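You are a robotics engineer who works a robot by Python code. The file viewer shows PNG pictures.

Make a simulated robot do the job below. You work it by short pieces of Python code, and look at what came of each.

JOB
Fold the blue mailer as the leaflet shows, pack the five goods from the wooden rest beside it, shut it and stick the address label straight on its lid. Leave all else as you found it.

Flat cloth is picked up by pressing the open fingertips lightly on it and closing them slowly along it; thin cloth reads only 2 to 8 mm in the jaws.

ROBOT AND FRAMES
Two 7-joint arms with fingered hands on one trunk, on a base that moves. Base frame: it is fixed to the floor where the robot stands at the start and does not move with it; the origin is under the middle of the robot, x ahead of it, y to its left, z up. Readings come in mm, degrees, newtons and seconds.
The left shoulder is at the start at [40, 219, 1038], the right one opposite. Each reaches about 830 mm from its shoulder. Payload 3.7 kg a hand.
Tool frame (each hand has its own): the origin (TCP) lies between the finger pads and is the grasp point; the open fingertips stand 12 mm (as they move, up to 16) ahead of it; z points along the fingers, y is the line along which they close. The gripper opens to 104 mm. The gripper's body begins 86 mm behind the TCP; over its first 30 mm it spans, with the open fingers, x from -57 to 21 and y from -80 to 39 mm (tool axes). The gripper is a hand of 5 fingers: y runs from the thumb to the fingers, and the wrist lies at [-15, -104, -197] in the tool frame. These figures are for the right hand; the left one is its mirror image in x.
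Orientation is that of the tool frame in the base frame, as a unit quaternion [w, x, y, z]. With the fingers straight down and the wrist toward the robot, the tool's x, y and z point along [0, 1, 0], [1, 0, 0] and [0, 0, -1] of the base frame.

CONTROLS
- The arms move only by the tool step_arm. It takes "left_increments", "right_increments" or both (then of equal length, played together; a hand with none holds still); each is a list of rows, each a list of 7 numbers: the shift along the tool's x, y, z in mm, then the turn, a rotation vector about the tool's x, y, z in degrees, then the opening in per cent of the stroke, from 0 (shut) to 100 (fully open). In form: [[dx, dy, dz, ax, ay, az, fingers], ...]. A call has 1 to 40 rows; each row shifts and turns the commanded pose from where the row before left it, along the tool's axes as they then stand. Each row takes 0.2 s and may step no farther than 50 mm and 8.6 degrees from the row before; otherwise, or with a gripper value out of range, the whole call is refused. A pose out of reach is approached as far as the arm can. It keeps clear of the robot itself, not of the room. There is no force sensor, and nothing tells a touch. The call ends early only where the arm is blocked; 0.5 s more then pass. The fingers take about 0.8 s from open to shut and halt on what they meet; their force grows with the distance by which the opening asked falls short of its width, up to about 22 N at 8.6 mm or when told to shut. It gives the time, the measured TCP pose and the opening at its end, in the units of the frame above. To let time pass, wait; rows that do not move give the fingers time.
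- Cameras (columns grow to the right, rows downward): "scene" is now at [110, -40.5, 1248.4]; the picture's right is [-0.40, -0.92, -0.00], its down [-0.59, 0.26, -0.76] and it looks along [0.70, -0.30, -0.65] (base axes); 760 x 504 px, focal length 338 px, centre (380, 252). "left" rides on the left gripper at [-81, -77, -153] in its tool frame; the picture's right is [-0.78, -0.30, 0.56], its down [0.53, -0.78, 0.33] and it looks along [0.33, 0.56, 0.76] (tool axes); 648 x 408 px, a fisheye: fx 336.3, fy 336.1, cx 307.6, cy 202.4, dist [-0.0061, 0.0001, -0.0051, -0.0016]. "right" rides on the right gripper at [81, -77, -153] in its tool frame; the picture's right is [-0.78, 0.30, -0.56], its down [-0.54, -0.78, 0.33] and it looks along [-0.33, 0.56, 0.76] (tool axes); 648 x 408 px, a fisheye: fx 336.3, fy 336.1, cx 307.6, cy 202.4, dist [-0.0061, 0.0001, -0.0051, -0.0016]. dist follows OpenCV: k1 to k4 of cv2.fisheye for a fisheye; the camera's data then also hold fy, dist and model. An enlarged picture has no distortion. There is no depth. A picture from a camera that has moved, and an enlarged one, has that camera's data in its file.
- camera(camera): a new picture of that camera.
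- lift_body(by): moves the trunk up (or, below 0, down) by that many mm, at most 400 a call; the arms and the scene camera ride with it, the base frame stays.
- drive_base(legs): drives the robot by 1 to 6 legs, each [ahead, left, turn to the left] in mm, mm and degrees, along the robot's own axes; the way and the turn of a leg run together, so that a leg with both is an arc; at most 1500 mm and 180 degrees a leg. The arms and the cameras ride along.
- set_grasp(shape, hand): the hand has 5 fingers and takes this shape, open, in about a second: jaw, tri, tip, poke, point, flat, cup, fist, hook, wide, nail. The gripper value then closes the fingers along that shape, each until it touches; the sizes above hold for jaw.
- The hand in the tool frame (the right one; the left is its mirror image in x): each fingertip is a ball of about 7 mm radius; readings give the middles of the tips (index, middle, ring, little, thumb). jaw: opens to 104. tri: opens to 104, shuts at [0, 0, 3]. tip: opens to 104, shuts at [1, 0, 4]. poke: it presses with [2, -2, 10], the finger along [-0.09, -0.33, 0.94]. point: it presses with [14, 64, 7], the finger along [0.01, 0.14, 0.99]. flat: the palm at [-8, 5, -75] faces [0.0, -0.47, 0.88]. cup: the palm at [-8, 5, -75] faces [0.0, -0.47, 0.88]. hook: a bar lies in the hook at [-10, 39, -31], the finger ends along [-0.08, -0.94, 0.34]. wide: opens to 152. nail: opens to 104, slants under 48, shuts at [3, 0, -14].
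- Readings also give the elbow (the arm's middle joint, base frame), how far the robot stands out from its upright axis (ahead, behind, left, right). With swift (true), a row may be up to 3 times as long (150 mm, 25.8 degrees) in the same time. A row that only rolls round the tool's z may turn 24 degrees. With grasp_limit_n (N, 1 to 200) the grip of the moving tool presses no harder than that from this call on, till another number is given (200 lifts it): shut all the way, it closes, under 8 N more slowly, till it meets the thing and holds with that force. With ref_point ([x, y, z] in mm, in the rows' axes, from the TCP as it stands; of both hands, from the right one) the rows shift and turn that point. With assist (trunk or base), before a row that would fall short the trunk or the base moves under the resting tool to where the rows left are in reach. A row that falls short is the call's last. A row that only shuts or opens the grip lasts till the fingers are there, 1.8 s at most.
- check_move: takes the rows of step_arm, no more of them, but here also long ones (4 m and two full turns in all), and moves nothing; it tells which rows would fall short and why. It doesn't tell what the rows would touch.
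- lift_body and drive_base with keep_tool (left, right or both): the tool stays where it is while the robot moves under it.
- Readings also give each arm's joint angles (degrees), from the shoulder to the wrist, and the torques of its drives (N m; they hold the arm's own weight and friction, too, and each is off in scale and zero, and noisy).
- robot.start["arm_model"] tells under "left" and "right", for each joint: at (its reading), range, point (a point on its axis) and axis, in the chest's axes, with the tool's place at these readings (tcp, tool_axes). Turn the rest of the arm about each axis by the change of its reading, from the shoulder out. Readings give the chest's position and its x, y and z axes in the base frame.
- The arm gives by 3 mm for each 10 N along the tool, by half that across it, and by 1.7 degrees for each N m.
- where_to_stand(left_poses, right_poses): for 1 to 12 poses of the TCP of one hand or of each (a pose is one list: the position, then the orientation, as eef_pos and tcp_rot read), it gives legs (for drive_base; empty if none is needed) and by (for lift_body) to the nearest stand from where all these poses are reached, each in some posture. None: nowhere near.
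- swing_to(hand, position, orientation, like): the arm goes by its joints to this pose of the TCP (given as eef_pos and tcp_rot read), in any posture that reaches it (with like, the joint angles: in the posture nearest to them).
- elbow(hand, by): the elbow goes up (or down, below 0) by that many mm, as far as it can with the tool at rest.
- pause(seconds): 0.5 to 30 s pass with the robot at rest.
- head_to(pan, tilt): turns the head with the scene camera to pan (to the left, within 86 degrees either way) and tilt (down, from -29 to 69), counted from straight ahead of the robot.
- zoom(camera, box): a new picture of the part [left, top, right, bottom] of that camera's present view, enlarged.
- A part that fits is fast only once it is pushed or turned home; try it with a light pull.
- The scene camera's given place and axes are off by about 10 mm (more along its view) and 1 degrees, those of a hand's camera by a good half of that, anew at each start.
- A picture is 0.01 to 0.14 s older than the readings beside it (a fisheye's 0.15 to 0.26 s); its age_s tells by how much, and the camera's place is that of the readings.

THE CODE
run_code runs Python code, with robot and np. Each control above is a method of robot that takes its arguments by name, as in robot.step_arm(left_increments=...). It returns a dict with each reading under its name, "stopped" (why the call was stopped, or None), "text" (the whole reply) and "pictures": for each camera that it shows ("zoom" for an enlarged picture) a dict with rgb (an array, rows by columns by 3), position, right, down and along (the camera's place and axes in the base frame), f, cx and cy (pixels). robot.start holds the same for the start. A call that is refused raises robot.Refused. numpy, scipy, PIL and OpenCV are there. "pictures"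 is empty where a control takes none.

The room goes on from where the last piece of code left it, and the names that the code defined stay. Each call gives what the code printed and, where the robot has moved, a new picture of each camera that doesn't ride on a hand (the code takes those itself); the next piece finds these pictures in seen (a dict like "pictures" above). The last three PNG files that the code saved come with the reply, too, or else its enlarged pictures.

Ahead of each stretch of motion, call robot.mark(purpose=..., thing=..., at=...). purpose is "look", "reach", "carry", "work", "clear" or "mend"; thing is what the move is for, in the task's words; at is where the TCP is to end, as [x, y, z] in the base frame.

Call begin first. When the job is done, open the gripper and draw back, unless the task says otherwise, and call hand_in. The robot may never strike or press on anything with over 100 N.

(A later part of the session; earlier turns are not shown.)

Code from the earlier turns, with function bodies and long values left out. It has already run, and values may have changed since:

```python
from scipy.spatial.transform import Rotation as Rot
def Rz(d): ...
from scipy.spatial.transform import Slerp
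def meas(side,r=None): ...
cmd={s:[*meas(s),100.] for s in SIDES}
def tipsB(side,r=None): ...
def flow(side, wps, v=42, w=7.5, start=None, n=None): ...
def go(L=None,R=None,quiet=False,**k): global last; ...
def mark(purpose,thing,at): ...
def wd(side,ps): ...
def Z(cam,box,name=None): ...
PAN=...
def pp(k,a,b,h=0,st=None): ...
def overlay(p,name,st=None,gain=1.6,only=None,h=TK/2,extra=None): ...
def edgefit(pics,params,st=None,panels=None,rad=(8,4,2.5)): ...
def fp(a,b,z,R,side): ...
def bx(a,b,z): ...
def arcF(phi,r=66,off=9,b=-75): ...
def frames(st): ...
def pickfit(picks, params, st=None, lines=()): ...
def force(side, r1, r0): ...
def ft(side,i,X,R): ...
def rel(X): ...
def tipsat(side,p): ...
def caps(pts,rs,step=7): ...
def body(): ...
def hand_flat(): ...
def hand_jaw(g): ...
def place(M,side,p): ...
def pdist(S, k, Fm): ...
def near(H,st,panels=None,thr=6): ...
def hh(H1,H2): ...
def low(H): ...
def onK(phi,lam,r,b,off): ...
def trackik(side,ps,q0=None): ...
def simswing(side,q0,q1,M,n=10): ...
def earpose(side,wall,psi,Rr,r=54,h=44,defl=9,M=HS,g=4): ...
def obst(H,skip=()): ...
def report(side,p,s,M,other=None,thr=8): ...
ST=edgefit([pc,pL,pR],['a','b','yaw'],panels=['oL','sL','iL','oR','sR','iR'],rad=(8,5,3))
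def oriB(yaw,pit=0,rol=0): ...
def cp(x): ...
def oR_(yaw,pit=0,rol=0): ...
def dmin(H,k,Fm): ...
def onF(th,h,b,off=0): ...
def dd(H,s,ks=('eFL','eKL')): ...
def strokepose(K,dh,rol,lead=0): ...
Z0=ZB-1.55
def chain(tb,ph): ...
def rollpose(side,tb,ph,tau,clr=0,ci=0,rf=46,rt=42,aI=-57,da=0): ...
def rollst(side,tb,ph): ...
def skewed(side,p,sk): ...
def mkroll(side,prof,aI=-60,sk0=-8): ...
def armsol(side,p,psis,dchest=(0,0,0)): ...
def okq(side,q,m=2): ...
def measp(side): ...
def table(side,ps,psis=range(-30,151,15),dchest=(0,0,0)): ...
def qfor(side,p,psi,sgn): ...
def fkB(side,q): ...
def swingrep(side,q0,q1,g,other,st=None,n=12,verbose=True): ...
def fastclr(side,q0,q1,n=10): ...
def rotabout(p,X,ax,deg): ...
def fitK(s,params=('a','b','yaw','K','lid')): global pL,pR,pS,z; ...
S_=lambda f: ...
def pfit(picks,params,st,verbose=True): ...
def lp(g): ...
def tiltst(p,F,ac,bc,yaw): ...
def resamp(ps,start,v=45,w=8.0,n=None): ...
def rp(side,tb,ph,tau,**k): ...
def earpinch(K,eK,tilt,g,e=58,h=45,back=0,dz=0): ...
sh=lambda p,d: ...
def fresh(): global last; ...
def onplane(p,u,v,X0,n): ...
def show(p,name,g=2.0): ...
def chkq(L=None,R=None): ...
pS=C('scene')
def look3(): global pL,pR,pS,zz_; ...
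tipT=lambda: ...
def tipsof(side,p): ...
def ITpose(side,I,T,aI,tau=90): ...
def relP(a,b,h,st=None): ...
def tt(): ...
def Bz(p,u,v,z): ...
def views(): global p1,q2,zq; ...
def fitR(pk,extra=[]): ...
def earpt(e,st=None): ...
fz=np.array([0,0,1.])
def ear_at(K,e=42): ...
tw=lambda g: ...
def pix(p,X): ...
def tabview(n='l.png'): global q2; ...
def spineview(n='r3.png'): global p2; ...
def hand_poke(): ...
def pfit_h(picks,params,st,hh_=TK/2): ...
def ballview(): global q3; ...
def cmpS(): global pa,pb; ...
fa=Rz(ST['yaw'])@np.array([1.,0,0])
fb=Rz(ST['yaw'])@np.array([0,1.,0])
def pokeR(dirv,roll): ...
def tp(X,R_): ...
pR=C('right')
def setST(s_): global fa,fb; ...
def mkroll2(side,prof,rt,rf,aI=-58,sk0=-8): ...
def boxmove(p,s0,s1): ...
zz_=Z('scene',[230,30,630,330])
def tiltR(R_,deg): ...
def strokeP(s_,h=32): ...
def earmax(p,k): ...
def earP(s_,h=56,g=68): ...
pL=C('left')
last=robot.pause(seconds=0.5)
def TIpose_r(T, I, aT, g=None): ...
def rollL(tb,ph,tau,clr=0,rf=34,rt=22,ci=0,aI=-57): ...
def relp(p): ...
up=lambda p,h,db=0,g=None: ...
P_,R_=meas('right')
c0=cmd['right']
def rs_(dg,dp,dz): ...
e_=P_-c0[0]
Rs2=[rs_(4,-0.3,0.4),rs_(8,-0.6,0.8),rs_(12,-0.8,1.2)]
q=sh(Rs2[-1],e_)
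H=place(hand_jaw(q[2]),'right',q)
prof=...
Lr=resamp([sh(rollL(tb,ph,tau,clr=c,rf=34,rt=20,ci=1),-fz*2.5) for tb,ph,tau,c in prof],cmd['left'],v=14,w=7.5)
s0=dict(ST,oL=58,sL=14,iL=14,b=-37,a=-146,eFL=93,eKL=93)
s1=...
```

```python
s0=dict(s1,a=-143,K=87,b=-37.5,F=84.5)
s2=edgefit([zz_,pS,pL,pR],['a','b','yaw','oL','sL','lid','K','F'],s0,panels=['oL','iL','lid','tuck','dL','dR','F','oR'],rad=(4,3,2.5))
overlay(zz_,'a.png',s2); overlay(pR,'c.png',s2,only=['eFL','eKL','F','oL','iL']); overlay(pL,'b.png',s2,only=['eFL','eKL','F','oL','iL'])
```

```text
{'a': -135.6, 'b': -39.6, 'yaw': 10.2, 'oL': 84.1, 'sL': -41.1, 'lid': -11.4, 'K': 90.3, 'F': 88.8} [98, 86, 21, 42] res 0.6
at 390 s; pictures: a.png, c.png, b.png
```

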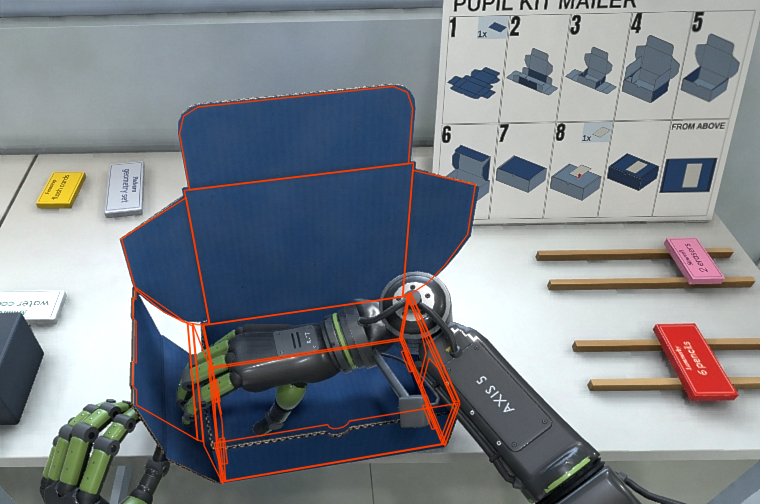

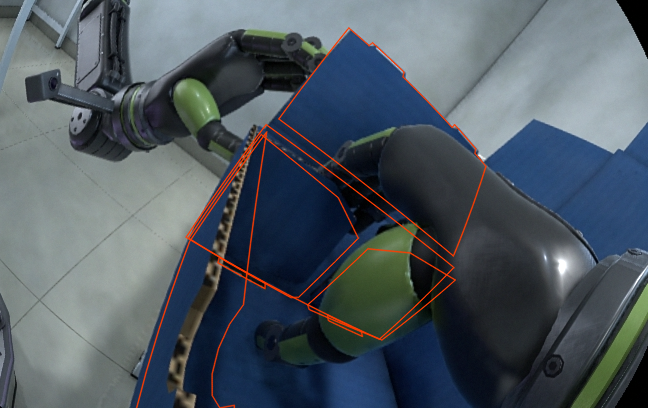

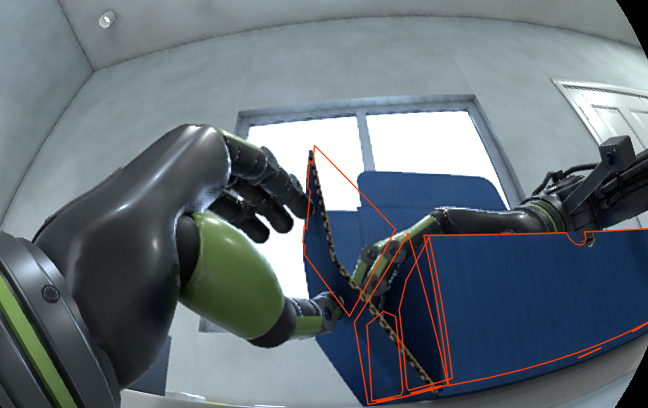

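```python
for k in ['oL','sL','iL','F','base']: print(k,np.round(PAN[k][3],1).tolist())
zl=Z('left',[270,130,510,408]); show(zl,'a.png',1.7)
zs=Z('scene',[270,180,480,330]); show(zs,'b.png',1.8)
```

```text
oL [[-80.5, 123.2], [-80.5, 202.0], [80.5, 202.0], [80.5, 123.2]]
sL [[-76.4, 202.0], [-76.4, 208.5], [76.4, 208.5], [76.4, 202.0]]
iL [[-76.4, 208.5], [-73.6, 284.7], [-56.8, 284.7], [-55.8, 288.4], [-27.4, 288.4], [-26.4, 284.7], [26.4, 284.7], [27.4, 288.4], [55.8, 288.4], [56.8, 284.7], [73.6, 284.7], [76.4, 208.5]]
F [[-79.2, 119.9], [-157.3, 120.4], [-157.3, 10.6], [-152.2, 9.2], [-148.5, 5.3], [-147.2, 0.0], [-148.5, -5.3], [-152.2, -9.2], [-157.3, -10.6], [-157.3, -120.4], [-79.2, -119.9]]
base [[-79.2, 123.2], [79.2, 123.2], [79.2, -123.2], [-79.2, -123.2]]
at 390 s; pictures: a.png, b.png
```

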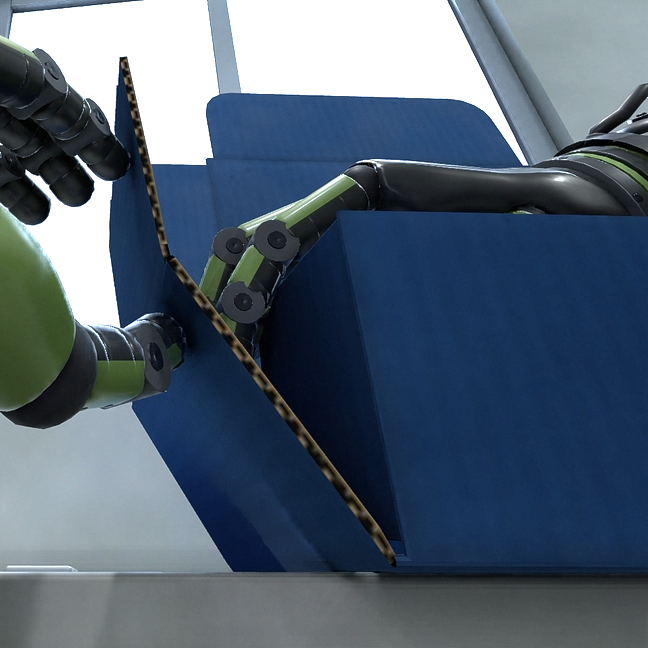

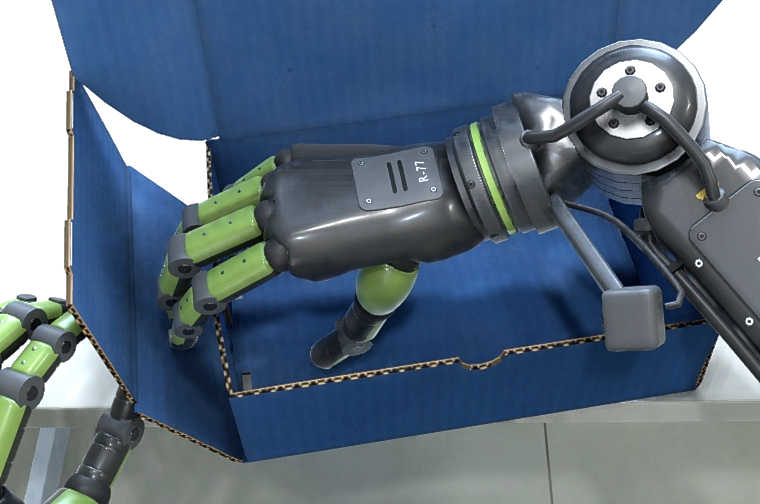

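```python
picks=[(zl,'oL',-80.5,123.2,392,561),(zl,'oL',-80.5,202,172,259),(zl,'iL',-73.6,284.7,124,58),(zl,'F',-157.3,120.4,339,211),
(zs,'oL',-80.5,123.2,243,460),(zs,'oL',-80.5,202,137,413),(zs,'iL',-73.6,284.7,71,306),(zs,'iL',73.6,284.7,72,73),(zs,'F',-157.3,120.4,231,394),(zs,'oL',80.5,202,133,166),(zs,'F',-157.3,10.6,459,361),(zs,'F',-157.3,-10.6,505,353),(zs,'oR',-80.5,-123.2,697,388),(zs,'K',157.3,120,209,140)]
s2=pfit(picks,['a','b','yaw','oL','sL','F','K'],dict(s1,a=-140))
s3=pfit(picks,['a','b','yaw','oL','sL','F','K','dz'],dict(s1,a=-140))
```

```text
{'a': -135.7, 'b': -40.0, 'yaw': 9.4, 'oL': 55.7, 'sL': 13.6, 'F': 83.9, 'K': 90.0} [ 2. -6. -1. -2. -1. -2. -0. -4.  1.  0. -1. -1. -0. -1.  1. -2.  0.  0. -3. -0.  1. -1. -0. -0. -0.  0.  0. -0.]
{'a': -134.4, 'b': -39.2, 'yaw': 9.6, 'oL': 57.1, 'sL': 11.3, 'F': 84.1, 'K': 88.3, 'dz': -3.3} [ 2. -1. -0.  0. -2.  0. -0.  0.  1.  1.  1. -1.  0. -1.  1. -1.  0.  1. -1.  0.  0. -1. -1.  0. -2.  1. -0.  0.]
at 390 s; pictures: none, as the robot has not moved
```

```python
setST(dict(a=-135.5,b=-39.6,yaw=9.5,oL=56.3,sL=12.5,iL=14,F=84,K=89,eFL=88,eKL=88))
P_,R_=meas('right'); print(cmd['right'][2],[(R_.T@(x-P_)).round(1).tolist() for x in tipsB('right')]); tt()
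print(near(place(hand_jaw(67),'right',(P_,R_,67)),ST,thr=14))
print(np.round(last['right_joint torques'] if 'right_joint torques' in last else 0,1),[k for k in last if 'right' in k])
zr=Z('right',[200,100,420,330]); show(zr,'a.png',2.2)
```

```text
66.58071344181421 [[5.8, 41.6, 4.0], [-10.9, 41.9, 4.4], [-26.8, 41.4, -0.0], [-43.3, 42.0, -12.3], [-0.1, -40.9, 3.3]]
left [[-58.7, 182.5, 112.5], [-48.2, 195.4, 109.1], [-41.4, 208.5, 105.1], [-41.0, 229.9, 101.4], [-57.4, 170.0, 51.7]]
right [[-33.9, 144.2, 52.7], [-17.2, 144.6, 52.7], [-1.3, 141.8, 56.2], [15.1, 135.6, 67.0], [-27.8, 74.5, 8.6]]
[(-1.2, 'base', 'thumb', [-28, 73], 'in'), (2.2, 'eKL', 'little', [145, 185], 'out'), (2.7, 'eFL', 'index', [-152, 170], 'out'), (2.8, 'oL', 'middle', [-17, 179], 'in'), (3.0, 'oL', 'index', [-34, 179], 'in'), (4.8, 'eFL', 'middle', [-144, 185], 'out'), (6.0, 'oL', 'ring', [-1, 182], 'in'), (10.1, 'eFL', 'ring', [-140, 195], 'out'), (10.4, 'eKL', 'ring', [140, 195], 'out')]
[ 6.5  3.1 -1.4 -0.2 -2.   0.7 -0.3] ['right_eef_pos', 'right_tcp_rot', 'right_finger_gap', 'right_shape', 'right_fingertips', 'right_joint angles', 'right_joint torques', 'right_elbow', "right joints allow a turn about the tool's z of"]
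at 390 s; pictures: a.png
```

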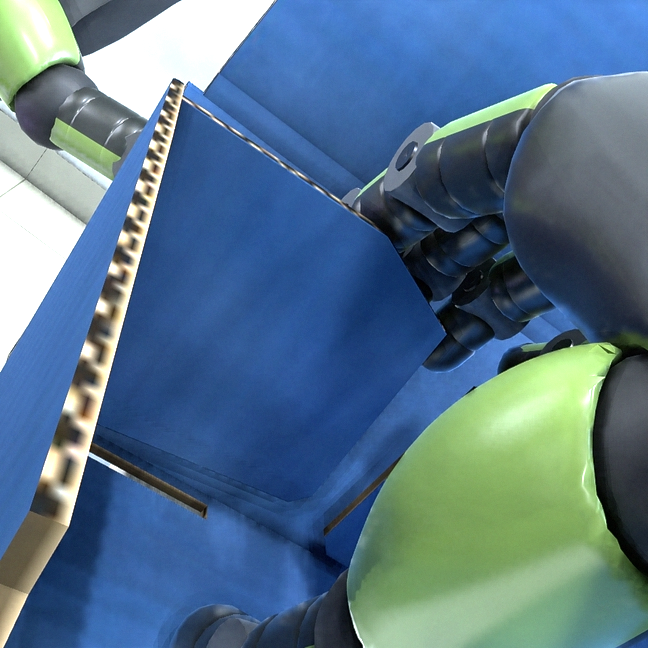

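```python
c0=cmd['right']; P_,R_=meas('right'); e_=P_-c0[0]
for dg,dp in [(16,0),(20,0),(24,0),(20,-3),(24,-3),(24,2),(30,0)]:
    p=rs_(dg,dp,0); q=sh(p,e_);H=place(hand_jaw(p[2]),'right',q)
    print(dg,dp,(rel(H['index'][0,:3])-[0,0,Z0]).round(1),near(H,dict(ST,oL=70,sL=10,iL=10,eFL=102,eKL=102),panels=['oR','iR','oL','iL','eFL','eKL','F'],thr=7))
```

```text
16 0 [-33.9 130.2  44.3] [(-0.7, 'oL', 'middle', [-17, 167], 'in'), (-0.5, 'oL', 'index', [-34, 167], 'in'), (1.2, 'eFL', 'index', [-152, 170], 'out'), (1.8, 'oL', 'ring', [0, 170], 'in'), (2.5, 'eKL', 'little', [145, 183], 'out'), (6.0, 'eFL', 'middle', [-145, 184], 'out')]
20 0 [-34.  126.7  42.1] [(-1.5, 'eFL', 'index', [-151, 171], 'out'), (-0.6, 'eKL', 'little', [145, 185], 'out'), (1.8, 'oL', 'middle', [-17, 164], 'in'), (2.0, 'oL', 'index', [-34, 164], 'in'), (3.0, 'eFL', 'middle', [-144, 185], 'out'), (4.3, 'oL', 'ring', [0, 167], 'in')]
24 0 [-34.  123.2  39.8] [(-4.0, 'eFL', 'index', [-150, 171], 'out'), (-3.5, 'eKL', 'little', [143, 186], 'out'), (0.0, 'eFL', 'middle', [-144, 186], 'out'), (4.3, 'oL', 'middle', [-17, 160], 'in'), (4.5, 'oL', 'index', [-34, 161], 'in'), (6.8, 'oL', 'ring', [0, 163], 'in')]
20 -3 [-34.  124.9  44.9] [(-4.2, 'eFL', 'index', [-151, 171], 'out'), (-2.9, 'eKL', 'little', [145, 184], 'out'), (-1.2, 'iR', 'wrist', [-14, -208], 'out'), (1.5, 'oR', 'wrist', [-14, -202], 'in'), (1.7, 'eFL', 'middle', [-144, 185], 'out'), (4.5, 'oL', 'middle', [-17, 166], 'in'), (4.7, 'oL', 'index', [-34, 166], 'in')]
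24 -3 [-34.  121.5  42.4] [(-7.1, 'eFL', 'index', [-151, 172], 'out'), (-6.3, 'eKL', 'little', [144, 186], 'out'), (-2.8, 'iR', 'wrist', [-14, -208], 'out'), (-1.3, 'eFL', 'middle', [-144, 186], 'out'), (-0.3, 'oR', 'wrist', [-14, -202], 'in'), (6.2, 'eKL', 'ring', [138, 195], 'out'), (6.5, 'eFL', 'ring', [-140, 195], 'out'), (6.8, 'oL', 'middle', [-17, 162], 'in'), (7.0, 'oL', 'index', [-34, 162], 'in')]
24 2 [-34.  124.3  38. ] [(-3.1, 'eFL', 'index', [-152, 170], 'out'), (-1.6, 'eKL', 'little', [142, 185], 'out'), (1.6, 'eFL', 'middle', [-144, 186], 'out'), (2.7, 'oL', 'middle', [-17, 159], 'in'), (2.9, 'oL', 'index', [-34, 159], 'in'), (5.1, 'oL', 'ring', [0, 162], 'in')]
30 0 [-34.  118.   36.5] [(-7.8, 'eFL', 'index', [-147, 172], 'out'), (-7.8, 'eKL', 'little', [139, 187], 'out'), (-4.5, 'eFL', 'middle', [-143, 188], 'out'), (3.7, 'eKL', 'ring', [140, 195], 'out'), (4.7, 'eFL', 'ring', [-140, 195], 'out'), (5.3, 'iR', 'wrist', [-14, -208], 'out')]
at 390 s; pictures: none, as the robot has not moved
```

```python
Rs3=[rs_(d,0,0) for d in (4,8,12,16,20)]
Lr=[tuple(cmd['left'])]+[sh(rollL(tb,ph,tau,clr=0,rf=rf,rt=rt,ci=1),-fz*2.5-fb*1.5) for tb,ph,tau,rf,rt in [(59,25,38,35,11),(62,24,38.5,36,13),(65,23,39,36,15),(68,22,39.5,36,16),(70.5,22,40,36,17)]]
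print([relp(p) for p in Lr])
mark('work','blue mailer: left side wall',Lr[-1][0])
go(Lr,Rs3); tt()
look3(); zl=Z('left',[270,130,510,408]); zs=Z('scene',[270,180,480,330]); show(zl,'a.png',1.7); show(zs,'b.png',1.8); show(pR,'c.png',1.6)
```

```text
[([-59.0, 178.0, 78.0], 46), ([-53.0, 175.0, 77.0], 39), ([-53.0, 171.0, 79.0], 41), ([-52.0, 167.0, 80.0], 43), ([-52.0, 162.0, 82.0], 44), ([-52.0, 159.0, 83.0], 45)]
t 392.2 | ["left joints allow a turn about the tool's z of: [140.0, -140.0]", "right joints allow a turn about the tool's z of: [60.0, -360.0]"]
left P [-213.6  110.7  887.7] err [-0.5  2.5  2.3] rot [-0.5  0.2  0.1] gap 47.0 q [ -7.  31. -37.  96.  32.  63.  -3.]
right P [-177.3   50.   833.4] err [ 0.2  1.4 15.9] rot [ 0.7 -0.3  0.1] gap 70.4 q [ 36.  12. -37.  78. -85.  72. 108.]
left [[-52.2, 160.4, 116.6], [-41.4, 173.3, 113.9], [-35.0, 187.2, 110.7], [-34.2, 207.5, 109.4], [-49.3, 154.1, 53.8]]
right [[-32.3, 131.7, 51.2], [-15.6, 132.5, 50.8], [0.2, 129.7, 54.3], [16.8, 124.7, 66.8], [-27.4, 64.0, 8.4]]
at 392 s; pictures: scene, a.png, b.png, c.png
```

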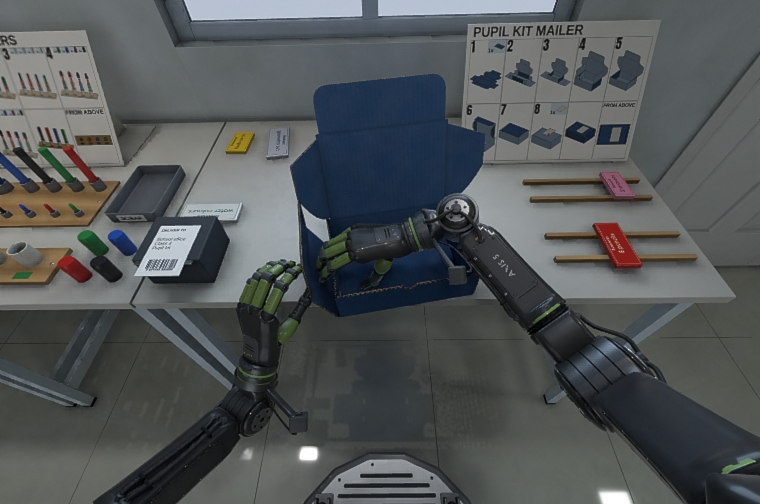

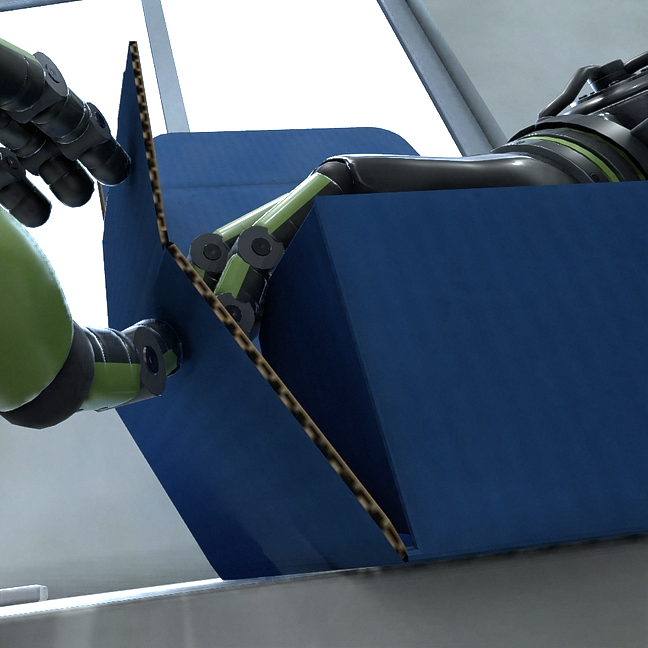

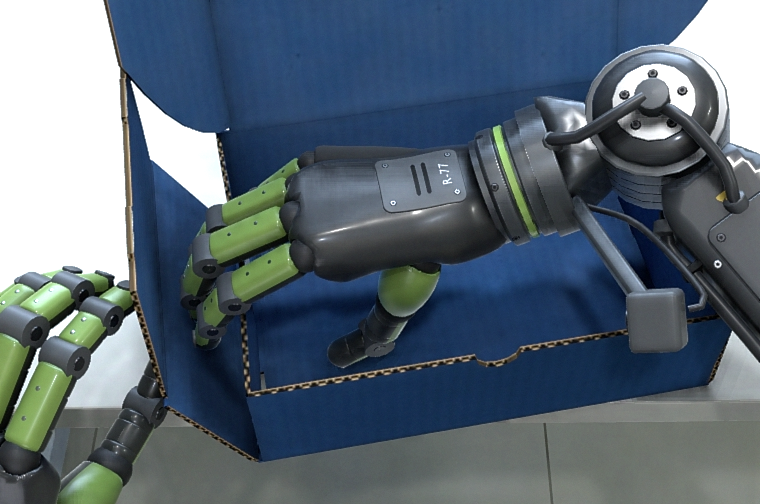

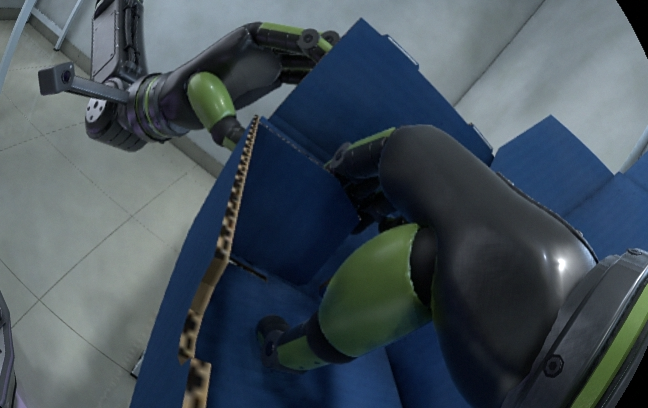

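```python
show(zz_,'a.png',1.6); z2=Z('scene',[270,110,390,260]); show(z2,'b.png',2.0); z3=Z('right',[330,0,648,220]); show(z3,'c.png',1.8)
picks=[(zl,'oL',-80.5,123.2,404,557),(zl,'oL',-80.5,202,172,248),(zl,'iL',-73.6,284.7,132,42),(zl,'F',-157.3,120.4,317,196),
(zs,'oL',-80.5,123.2,259,459),(zs,'oL',-80.5,202,165,407),(zs,'iL',-73.6,284.7,134,291),(zs,'iL',73.6,284.7,124,69),(zs,'F',-157.3,120.4,249,392),(zs,'oL',80.5,202,153,160),(zs,'F',-157.3,10.6,475,357),(zs,'F',-157.3,-10.6,521,349),(zs,'oR',-80.5,-123.2,710,383),(zs,'K',157.3,120,219,133)]
s3=pfit(picks,['a','b','yaw','oL','sL','F','K','dz'],dict(ST))
```

```text
{'a': -133.4, 'b': -46.8, 'yaw': 10.3, 'oL': 62.1, 'sL': 16.0, 'F': 84.3, 'K': 84.3, 'dz': -2.0} [ 1. -0. -2. -0. -1.  0. -1.  1.  1.  1.  1. -1.  1.  0.  0. -5.  0.  1. -1.  1.  1. -0. -0.  0. -1.  1.  0. -0.]
at 392 s; pictures: a.png, b.png, c.png
```

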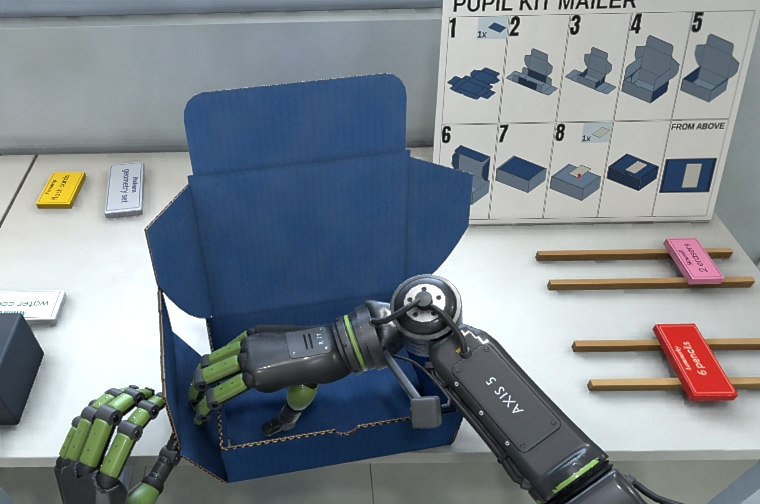

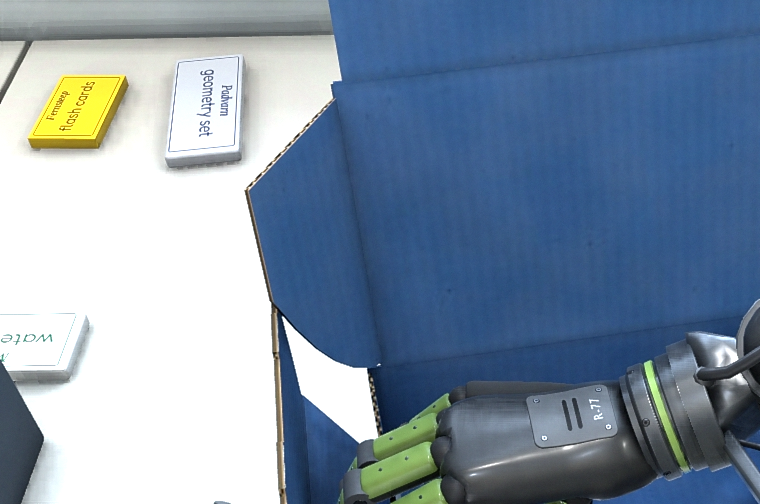

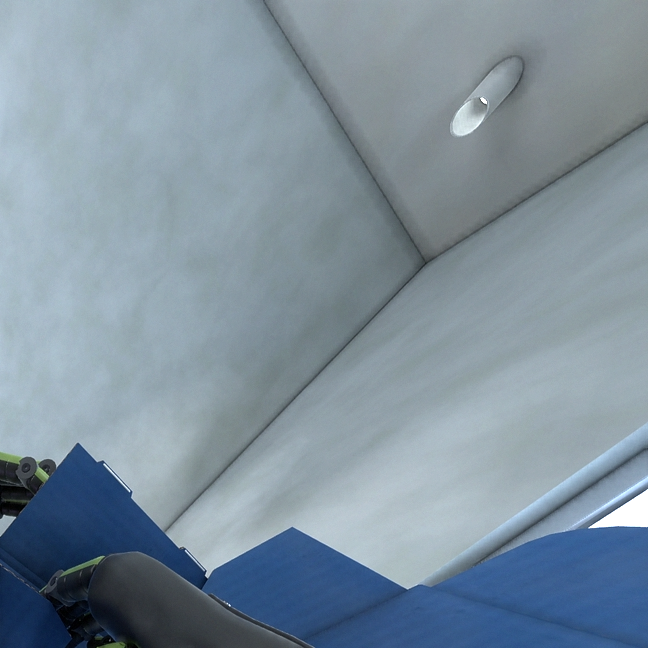

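```python
setST(dict(a=-133.8,b=-47,yaw=10.3,oL=62,sL=16,iL=14,F=84.3,K=85,lid=-3,dL=45))
tt()
Lb=[sh(rollL(tb,ph,tau,clr=c,rf=36,rt=rt,ci=ci),-fz*2.5) for tb,ph,tau,rt,c,ci in [(57,25,38,13,1,1),(50,20,36,15,1,2),(43,15,34,17,2,3),(36,11,32,18,3,4)]]
print([relp(p) for p in Lb],relp(cmd['left']))
mark('mend','blue mailer: free the left dust flap',Lb[-1][0])
go(Lb,None); tt()
look3(); zl=Z('left',[270,130,510,408]); zs=Z('scene',[250,180,480,330]); show(zl,'a.png',1.7); show(zs,'b.png',1.8); show(zz_,'c.png',1.6)
```

```text
left [[-50.4, 168.7, 116.6], [-39.4, 181.4, 113.9], [-32.7, 195.2, 110.7], [-31.6, 215.5, 109.4], [-47.5, 162.3, 53.8]]
right [[-30.9, 139.7, 51.2], [-14.1, 140.3, 50.8], [1.7, 137.2, 54.3], [18.2, 132.0, 66.8], [-26.8, 72.0, 8.4]]
[([-53.0, 180.0, 74.0], 42), ([-54.0, 190.0, 65.0], 43), ([-55.0, 199.0, 53.0], 45), ([-56.0, 206.0, 41.0], 45)] ([-50.0, 167.0, 83.0], 45)
Traceback (most recent call last):
  File "code308", line 7, in <module>
    go(Lb,None); tt()
    ~~^^^^^^^^^
  File "code18", line 71, in go
    last=robot.step_arm(**kw,**k)
Refused: row 1 steps farther than a row can; nothing moved
at 392 s; pictures: scene
```

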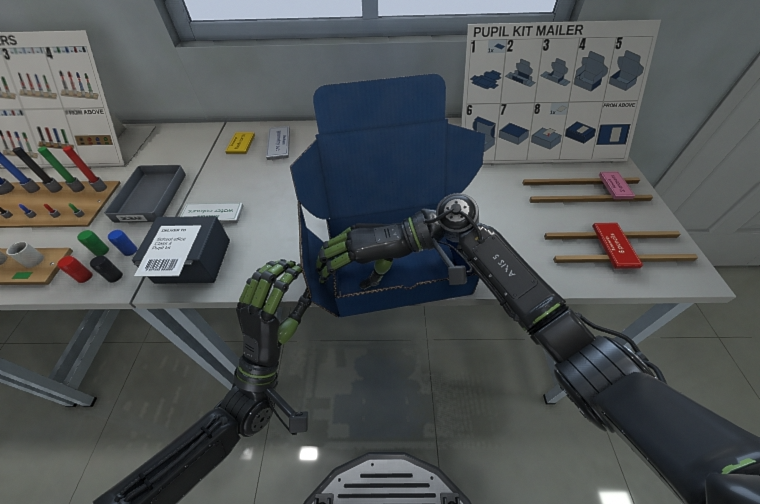

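```python
Lb2=resamp(Lb,cmd['left'],v=20,w=8)
go(Lb2,None); tt()
look3(); zl=Z('left',[270,130,510,408]); zs=Z('scene',[250,180,480,330]); show(zl,'a.png',1.7); show(zs,'b.png',1.8); show(zz_,'c.png',1.6)
```

```text
t 394.1 | ["left joints allow a turn about the tool's z of: [360.0, -280.0]"]
left P [-226.8  145.4  846.5] err [-1.3  0.1  3. ] rot [-0.2 -0.3  0.2] gap 49.2 q [ -7.  12. -36.  78.  46.  87.  18.]
right P [-177.9   50.7  831.4] err [-0.4  2.1 13.9] rot [ 0.2 -0.6  0.1] gap 70.3 q [ 36.  12. -38.  78. -85.  71. 109.]
left [[-55.2, 225.6, 68.3], [-45.9, 234.4, 56.0], [-41.0, 244.2, 44.5], [-43.1, 257.1, 30.0], [-56.5, 176.9, 25.3]]
right [[-31.3, 140.8, 48.8], [-14.6, 141.4, 48.4], [1.2, 138.3, 52.0], [17.0, 132.3, 62.4], [-27.5, 72.7, 8.8]]
at 394 s; pictures: scene, a.png, b.png, c.png
```

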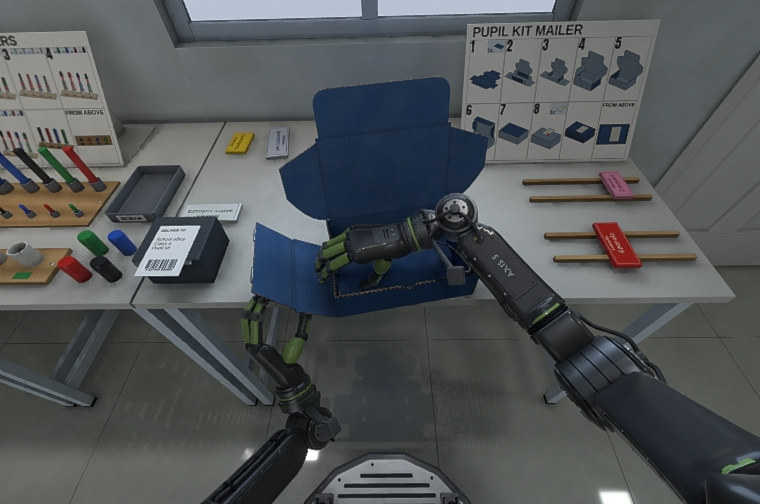

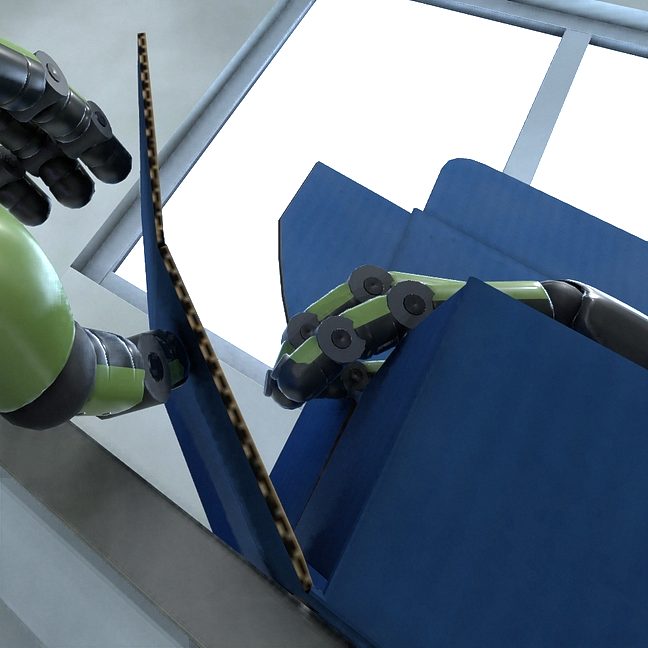

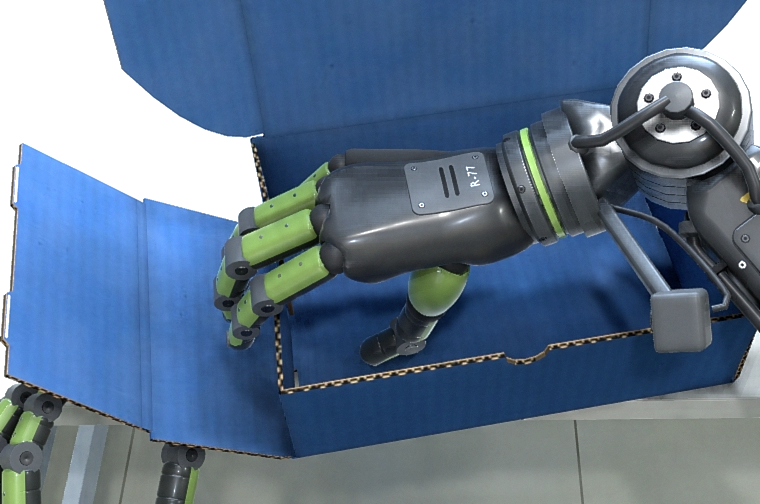

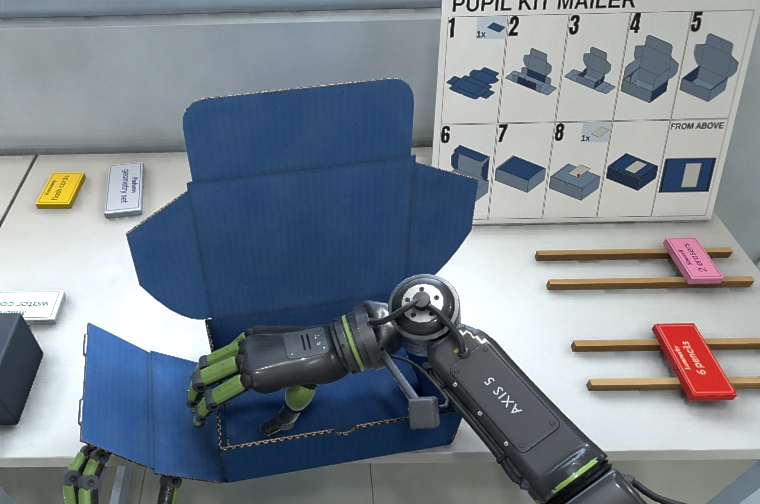

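```python
print(np.round(PAN['dL'][3],1).tolist()); print(np.round(PAN['lid'][3],1).tolist()); print(np.round(PAN['tuck'][3],1).tolist())
picks=[(zl,'oL',-80.5,123.2,309,588),(zl,'oL',-80.5,202,165,252),(zl,'iL',-73.6,284.7,141,34),(zl,'F',-157.3,120.4,471,277),
(zs,'oL',-80.5,123.2,293,456),(zs,'oL',-80.5,202,151,439),(zs,'iL',-73.6,284.7,7,375),(zs,'iL',73.6,284.7,21,145),(zs,'F',-157.3,120.4,281,391),(zs,'oL',80.5,202,145,199),(zs,'F',-157.3,10.6,504,356),(zs,'F',-157.3,-10.6,550,348),(zs,'oR',-80.5,-123.2,735,380),(zs,'K',157.3,120,253,138)]
s3=pfit(picks,['a','b','yaw','oL','sL','F','K','dz'],dict(ST,oL=35,sL=0,iL=10))
s4=edgefit([zz_,pS,pL,pR],['lid','K','dL','dR','tuck'],dict(s3,dL=22,lid=-6),panels=['lid','tuck','dL','dR'],rad=(10,6,3))
overlay(zz_,'a.png',s4); overlay(zl,'b.png',s4,only=['dL','lid','tuck','oL','iL','F']); overlay(pR,'c.png',s4,only=['dL','lid','tuck','oL','iL','eFL','eKL'])
```

```text
[[157.8, 111.8], [160.4, 124.5], [170.5, 140.7], [190.8, 158.9], [225.0, 180.1], [280.5, 180.1], [303.4, 111.8]]
[[156.3, 111.8], [310.5, 111.8], [310.5, -111.8], [156.3, -111.8]]
[[310.5, 106.8], [361.4, 106.8], [375.6, 100.7], [381.8, 87.0], [381.8, -87.0], [375.6, -100.7], [361.4, -106.8], [310.5, -106.8]]
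{'a': -131.6, 'b': -46.3, 'yaw': 10.5, 'oL': 34.4, 'sL': 7.5, 'F': 83.5, 'K': 86.0, 'dz': -3.6} [-1. -2. -2. -2. -2. -1. -1. -1.  1.  0.  2. -1.  2.  0.  1.  0.  1.  1.  1.  0.  1. -1. -1. -0. -2. -0.  0. -0.]
{'lid': -7.8, 'K': 84.0, 'dL': 19.1, 'dR': 5.4, 'tuck': -10.8} [103, 100, 1, 2] res 0.97
at 394 s; pictures: a.png, b.png, c.png
```

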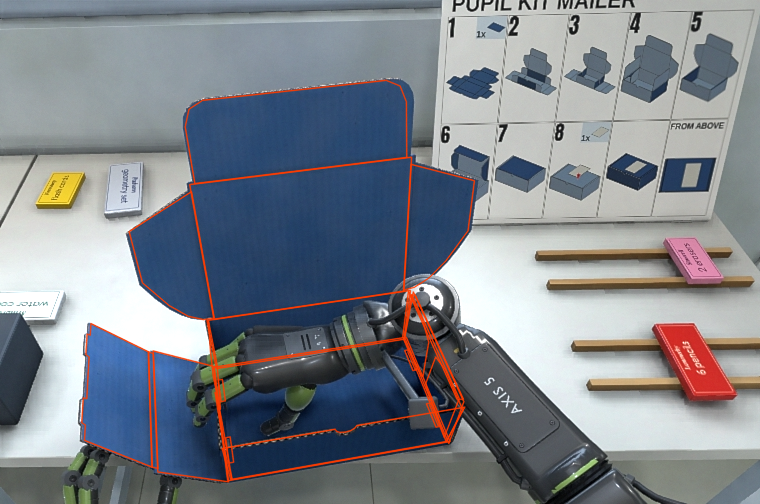

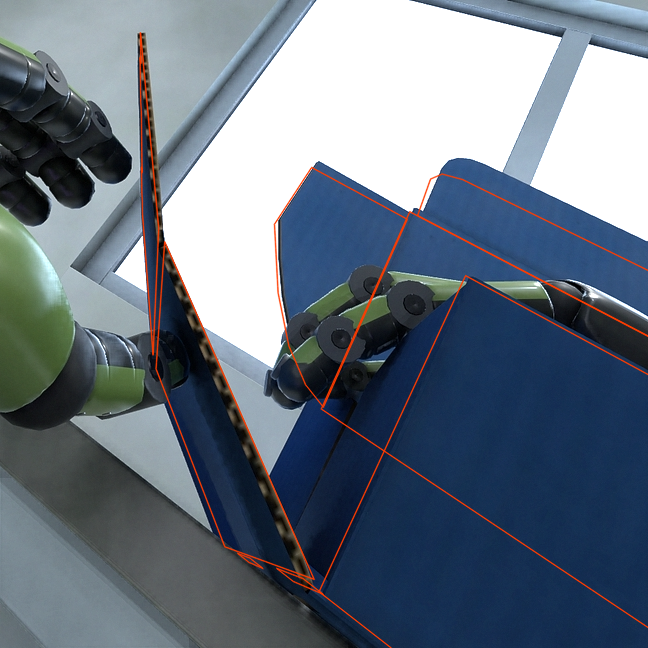

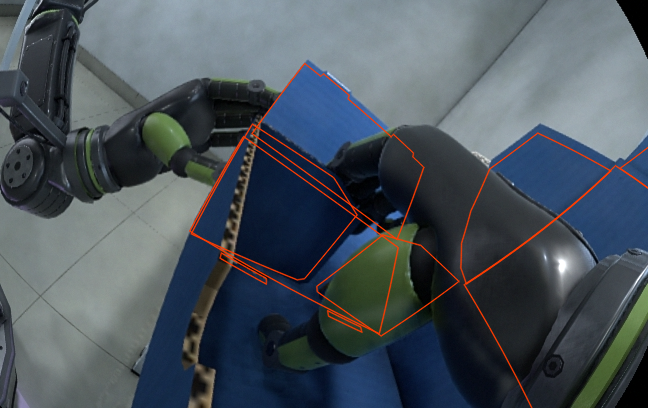

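```python
setST(dict(a=-132.5,b=-46.5,yaw=10.4,oL=33,sL=7,iL=10,F=84,K=85,lid=-8,dL=19.5,tuck=0))
Pr,Rr_=meas('right'); Hr=place(hand_jaw(67),'right',(Pr,Rr_,67))
def flapP(st,u=62,w=52,off=9.0): return pp('dL',156.3+u,111.8+w,off,st)
sA=dict(ST); sB=dict(ST,dL=-24,lid=-22,K=83.5)
XA,XB=flapP(sA),flapP(sB); print(rel(XA)-[0,0,Z0],rel(XB)-[0,0,Z0])
gF=30
tI=np.array([-6,7.5+0.515*gF,3.5])
out=[]
for yw in (-20,-10,0,10,20):
  for pit in (50,60,70,80):
    for spin in (-60,-45,-30,-15,0):
        R_=oriB(yw,pit,0)@Rz(spin)
        ps=[(X-R_@tI,R_,gF) for X in (XA,XB)]
        cl=[]
        for p,s in zip(ps,(sA,sB)):
            H=place(hand_jaw(gF),'left',p)
            n_=near(H,s,panels=['oL','iL','sL','eFL','eKL','F','K','lid'],thr=40); cl.append(n_[0][0] if n_ else 40); cl.append(hh(H,Hr)[0])
        ang=np.degrees(Rot.from_matrix(cmd['left'][1].T@R_).magnitude())
        if min(cl)>12: out.append((round(ang),yw,pit,spin,cl,wd('left',ps).tolist()))
for o in sorted(out)[:14]: print(o)
print(np.round(Rz(-ST['yaw'])@cmd['left'][1],2))
```

```text
[ 74.7 157.8 143.1] [128.8 163.  125. ]
(53, -20, 60, -45, [29.2, 17, 20.6, 23], [342.0, 388.0])
(63, -20, 50, -45, [33.2, 21, 23.3, 35], [326.0, 373.0])
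(64, -20, 50, -60, [36.7, 20, 13.5, 34], [337.0, 382.0])
(64, -10, 50, -45, [31.4, 16, 17.6, 27], [350.0, 394.0])
(65, -20, 50, -30, [35.3, 28, 23.5, 41], [318.0, 367.0])
(66, -10, 50, -30, [32.0, 22, 25.7, 31], [335.0, 381.0])
(68, 0, 50, -30, [29.4, 14, 20.5, 17], [361.0, 404.0])
(71, -10, 50, -15, [38.1, 30, 25.3, 24], [323.0, 371.0])
(72, 0, 50, -15, [34.3, 23, 29.5, 14], [342.0, 387.0])
[[ 0.5  0.1  0.8]
 [ 0.5  0.8 -0.4]
 [-0.7  0.6  0.4]]
at 394 s; pictures: none, as the robot has not moved
```

```python
Rf=oriB(-20,58,0)@Rz(-45); gF=30
def fpose(st,back=0):
    X=flapP(st,u=66,w=50); return (X-Rf@tI-fa*back,Rf,gF)
sts=[dict(ST,dL=d,lid=l,K=k) for d,l,k in [(19.5,-8,85),(8,-14,84),(-4,-20,83.5),(-15,-26,83.5),(-26,-28,83.5)]]
for s in sts:
    p=fpose(s);H=place(hand_jaw(gF),'left',p)
    print(relp(p),near(H,s,panels=['dL','lid','K','oL','iL'],thr=12),hh(H,Hr))
c0=cmd['left']; nW=fb*np.sin(np.radians(34))-fz*np.cos(np.radians(34))
Rm=Slerp([0,1],Rot.from_matrix([c0[1],Rf]))
w1=(c0[0]+nW*9-fa*14,c0[1],45); w2=(c0[0]+nW*8-fa*58,Rm(0.12).as_matrix(),42)
w3=(relP(-128,190,100),Rm(0.55).as_matrix(),34); w4=(relP(-70,170,138),Rm(0.9).as_matrix(),30); w5=fpose(sts[0],18)
La=flow('left',[w1,w2,w3,w4,w5],v=36,w=7.5)
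for p in La:
    H=place(hand_jaw(p[2]),'left',p); print(relp(p),near(H,ST,thr=10)[:2],hh(H,Hr),obst(H),wd('left',[p]))
Lp=resamp([fpose(s) for s in sts],w5,v=13)
print(len(Lp),chkq(La+Lp))
```

```text
([59.0, 149.0, 131.0], 30) [(-4.8, 'dL', 'middle', [213, 173], 'in'), (-0.0, 'dL', 'index', [222, 162], 'in'), (9.6, 'dL', 'ring', [214, 173], 'in')] (19, 'thumb', 'little')
([78.0, 154.0, 129.0], 30) [(-3.4, 'dL', 'middle', [213, 173], 'in'), (-0.0, 'dL', 'index', [222, 162], 'in'), (10.7, 'dL', 'ring', [214, 173], 'in')] (26, 'thumb', 'little')
([95.0, 156.0, 123.0], 30) [(-1.8, 'dL', 'middle', [214, 173], 'in'), (-0.0, 'dL', 'index', [222, 162], 'in'), (10.2, 'dL', 'thumb', [182, 141], 'in')] (30, 'thumb', 'little')
([110.0, 156.0, 115.0], 30) [(-0.2, 'dL', 'middle', [214, 173], 'in'), (-0.0, 'dL', 'index', [222, 162], 'in'), (1.9, 'dL', 'thumb', [181, 141], 'in')] (31, 'thumb', 'little')
([120.0, 154.0, 108.0], 30) [(-3.5, 'dL', 'thumb', [180, 141], 'in'), (-0.1, 'dL', 'index', [222, 162], 'in'), (2.1, 'dL', 'middle', [214, 173], 'in')] (23, 'wrist', 'index')
([-92.0, 212.0, 34.0], 44) [] (67, 'thumb', 'index') (50, 'table', 'thumb') [488.]
([-117.0, 209.0, 36.0], 41) [] (86, 'thumb', 'index') (75, 'table', 'thumb') [462.]
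([-122.0, 202.0, 51.0], 39) [] (87, 'thumb', 'index') (86, 'table', 'thumb') [423.]
([-126.0, 196.0, 77.0], 37) [] (89, 'thumb', 'index') (101, 'table', 'thumb') [376.]
([-128.0, 190.0, 99.0], 34) [] (92, 'thumb', 'index') (118, 'table', 'thumb') [331.]
([-117.0, 184.0, 118.0], 33) [] (84, 'thumb', 'index') (124, 'table', 'thumb') [295.]
([-91.0, 175.0, 133.0], 31) [] (63, 'thumb', 'index') (124, 'table', 'thumb') [269.]
([-63.0, 169.0, 138.0], 30) [] (43, 'thumb', 'index') (119, 'table', 'thumb') [264.]
([-32.0, 163.0, 138.0], 30) [] (26, 'thumb', 'index') (115, 'table', 'thumb') [278.]
([3.0, 156.0, 136.0], 30) [] (20, 'thumb', 'ring') (114, 'table', 'thumb') [298.]
([41.0, 149.0, 131.0], 30) [] (16, 'thumb', 'little') (109, 'table', 'thumb') [326.]
7 check 18 : every row is in reach
at 394 s; pictures: scene
```

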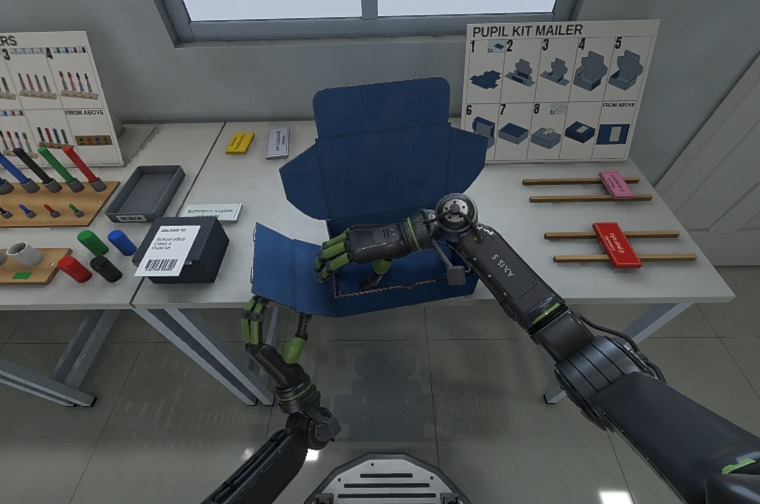

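```python
gF=12; tI=np.array([-6,7.5+0.515*gF,3.5])
def fpose(st,back=0):
    X=flapP(st,u=72,w=48); return (X-Rf@tI-fa*back,Rf,gF)
for s in sts[::2]:
    p=fpose(s);H=place(hand_jaw(gF),'left',p)
    print(relp(p),near(H,s,panels=['dL','lid','K','oL','iL'],thr=8),hh(H,Hr))
w3=(relP(-128,192,102),Rm(0.55).as_matrix(),30); w4=(relP(-70,172,146),Rm(0.9).as_matrix(),18); w5=fpose(sts[0],18)
La=flow('left',[w1,w2,w3,w4,w5],v=36,w=7.5)
Lp=resamp([fpose(s) for s in sts],w5,v=13)
mark('mend','blue mailer: press the left dust flap back flat',Lp[-1][0])
go(La+Lp,None); tt()
look3(); show(zz_,'a.png',1.6); show(pL,'b.png',1.6); show(pR,'c.png',1.6)
```

```text
([67.0, 152.0, 143.0], 12) [(-5.2, 'dL', 'middle', [218, 172], 'in'), (-0.0, 'dL', 'index', [228, 160], 'in'), (4.8, 'dL', 'ring', [217, 175], 'in')] (37, 'thumb', 'little')
([103.0, 159.0, 134.0], 12) [(-2.3, 'dL', 'middle', [218, 173], 'in'), (-0.0, 'dL', 'index', [228, 160], 'in'), (6.0, 'dL', 'thumb', [203, 149], 'in'), (7.8, 'dL', 'ring', [218, 176], 'in')] (45, 'thumb', 'little')
([128.0, 157.0, 119.0], 12) [(-1.6, 'dL', 'thumb', [202, 149], 'in'), (-0.0, 'dL', 'index', [228, 160], 'in'), (1.8, 'dL', 'middle', [219, 174], 'in')] (31, 'wrist', 'index')
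t 398.8 | ["left joints allow a turn about the tool's z of: [350.0, -40.0]"]
left P [-35.2 133.8 923.3] err [0.1 2.5 2.4] rot [-0.4  0.  -0.3] gap 12.9 q [ 15.  13. -31. 109. 133.  58. -85.]
right P [-178.    50.9  830.3] err [-0.4  2.3 12.8] rot [-0.1 -0.4  0.1] gap 70.7 q [ 36.  12. -38.  78. -86.  72. 109.]
left [[141.2, 161.2, 130.6], [138.1, 173.9, 119.9], [133.0, 189.2, 113.6], [123.5, 205.8, 111.0], [122.5, 151.4, 111.1]]
right [[-32.8, 141.6, 47.4], [-15.7, 141.4, 47.1], [0.1, 138.3, 50.7], [15.6, 133.0, 62.7], [-29.3, 71.8, 8.6]]
at 399 s; pictures: scene, a.png, b.png, c.png
```

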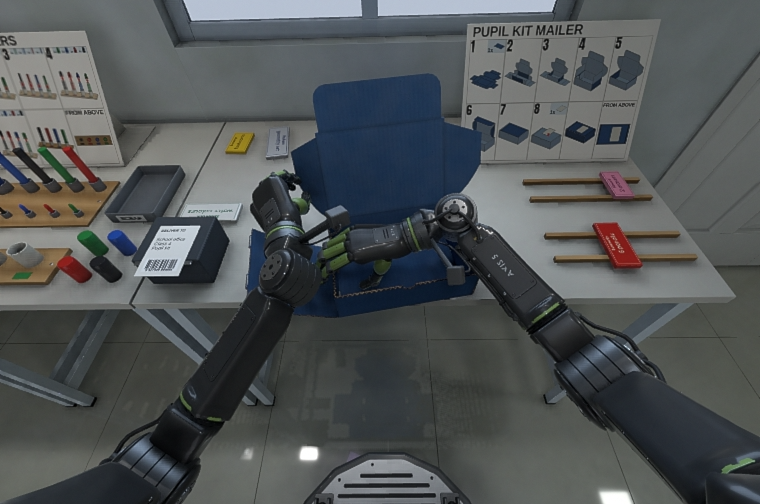

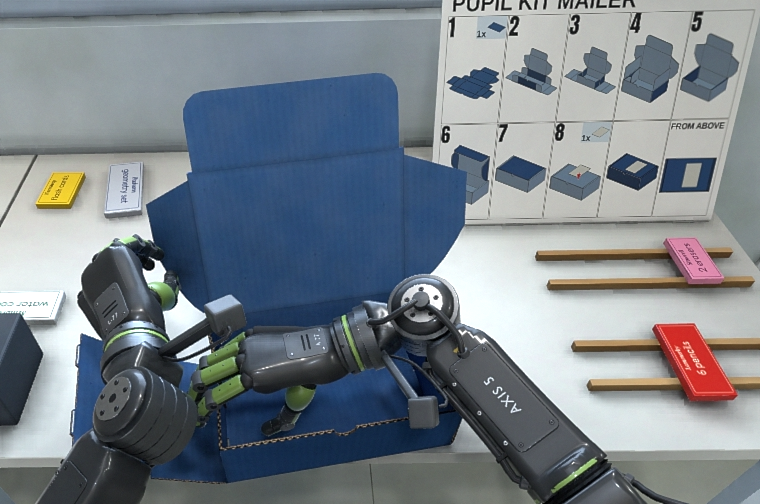

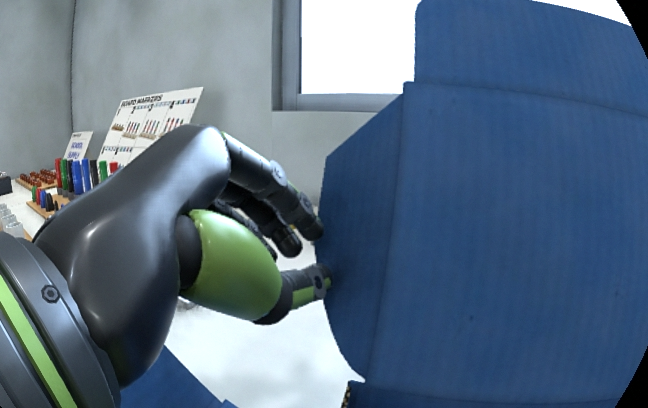

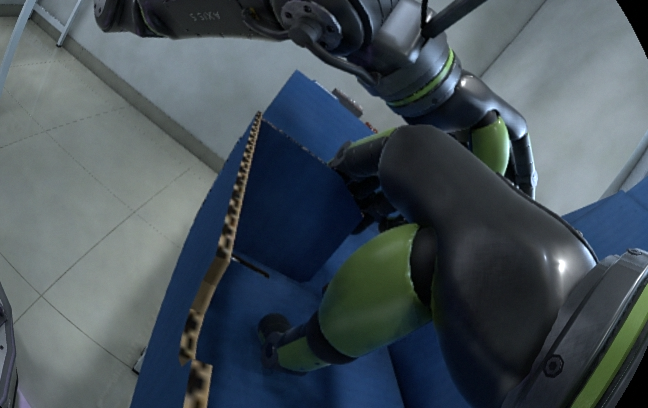

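```python
picks=[(zz_,'dL',280.5,180.1,147,205),(zz_,'lid',310.5,111.8,188,173),(zz_,'lid',310.5,-111.8,405,147),(zz_,'dR',280.5,-180.1,467,171),(zz_,'lid',157,111.8,211,317),
(pL,'dL',280.5,180.1,327,158),(pL,'lid',310.5,111.8,405,83),(pL,'lid',157.8,111.8,366,381)]
s5=pfit(picks,['lid','K','dL','dR'],dict(ST,dL=-10,lid=-25))
s6=edgefit([zz_,pL],['lid','K','dL','dR','tuck','oL','sL'],dict(s5,oL=27),panels=['lid','tuck','dL','dR','iL','oL'],rad=(8,5,3))
overlay(zz_,'a.png',s6); overlay(pL,'b.png',s6,only=['dL','lid','tuck','K'])
```

```text
{'lid': -22.4, 'K': 85.1, 'dL': -40.7, 'dR': 13.5} [ 1.  0.  1.  1. -5.  2. -0.  1.  3. -0. -0. -2. -1.  0. -0. -2.]
{'lid': -13.7, 'K': 80.3, 'dL': -48.6, 'dR': 10.1, 'tuck': -0.7, 'oL': 24.9, 'sL': 11.1} [119, 11] res 0.61
at 399 s; pictures: a.png, b.png
```

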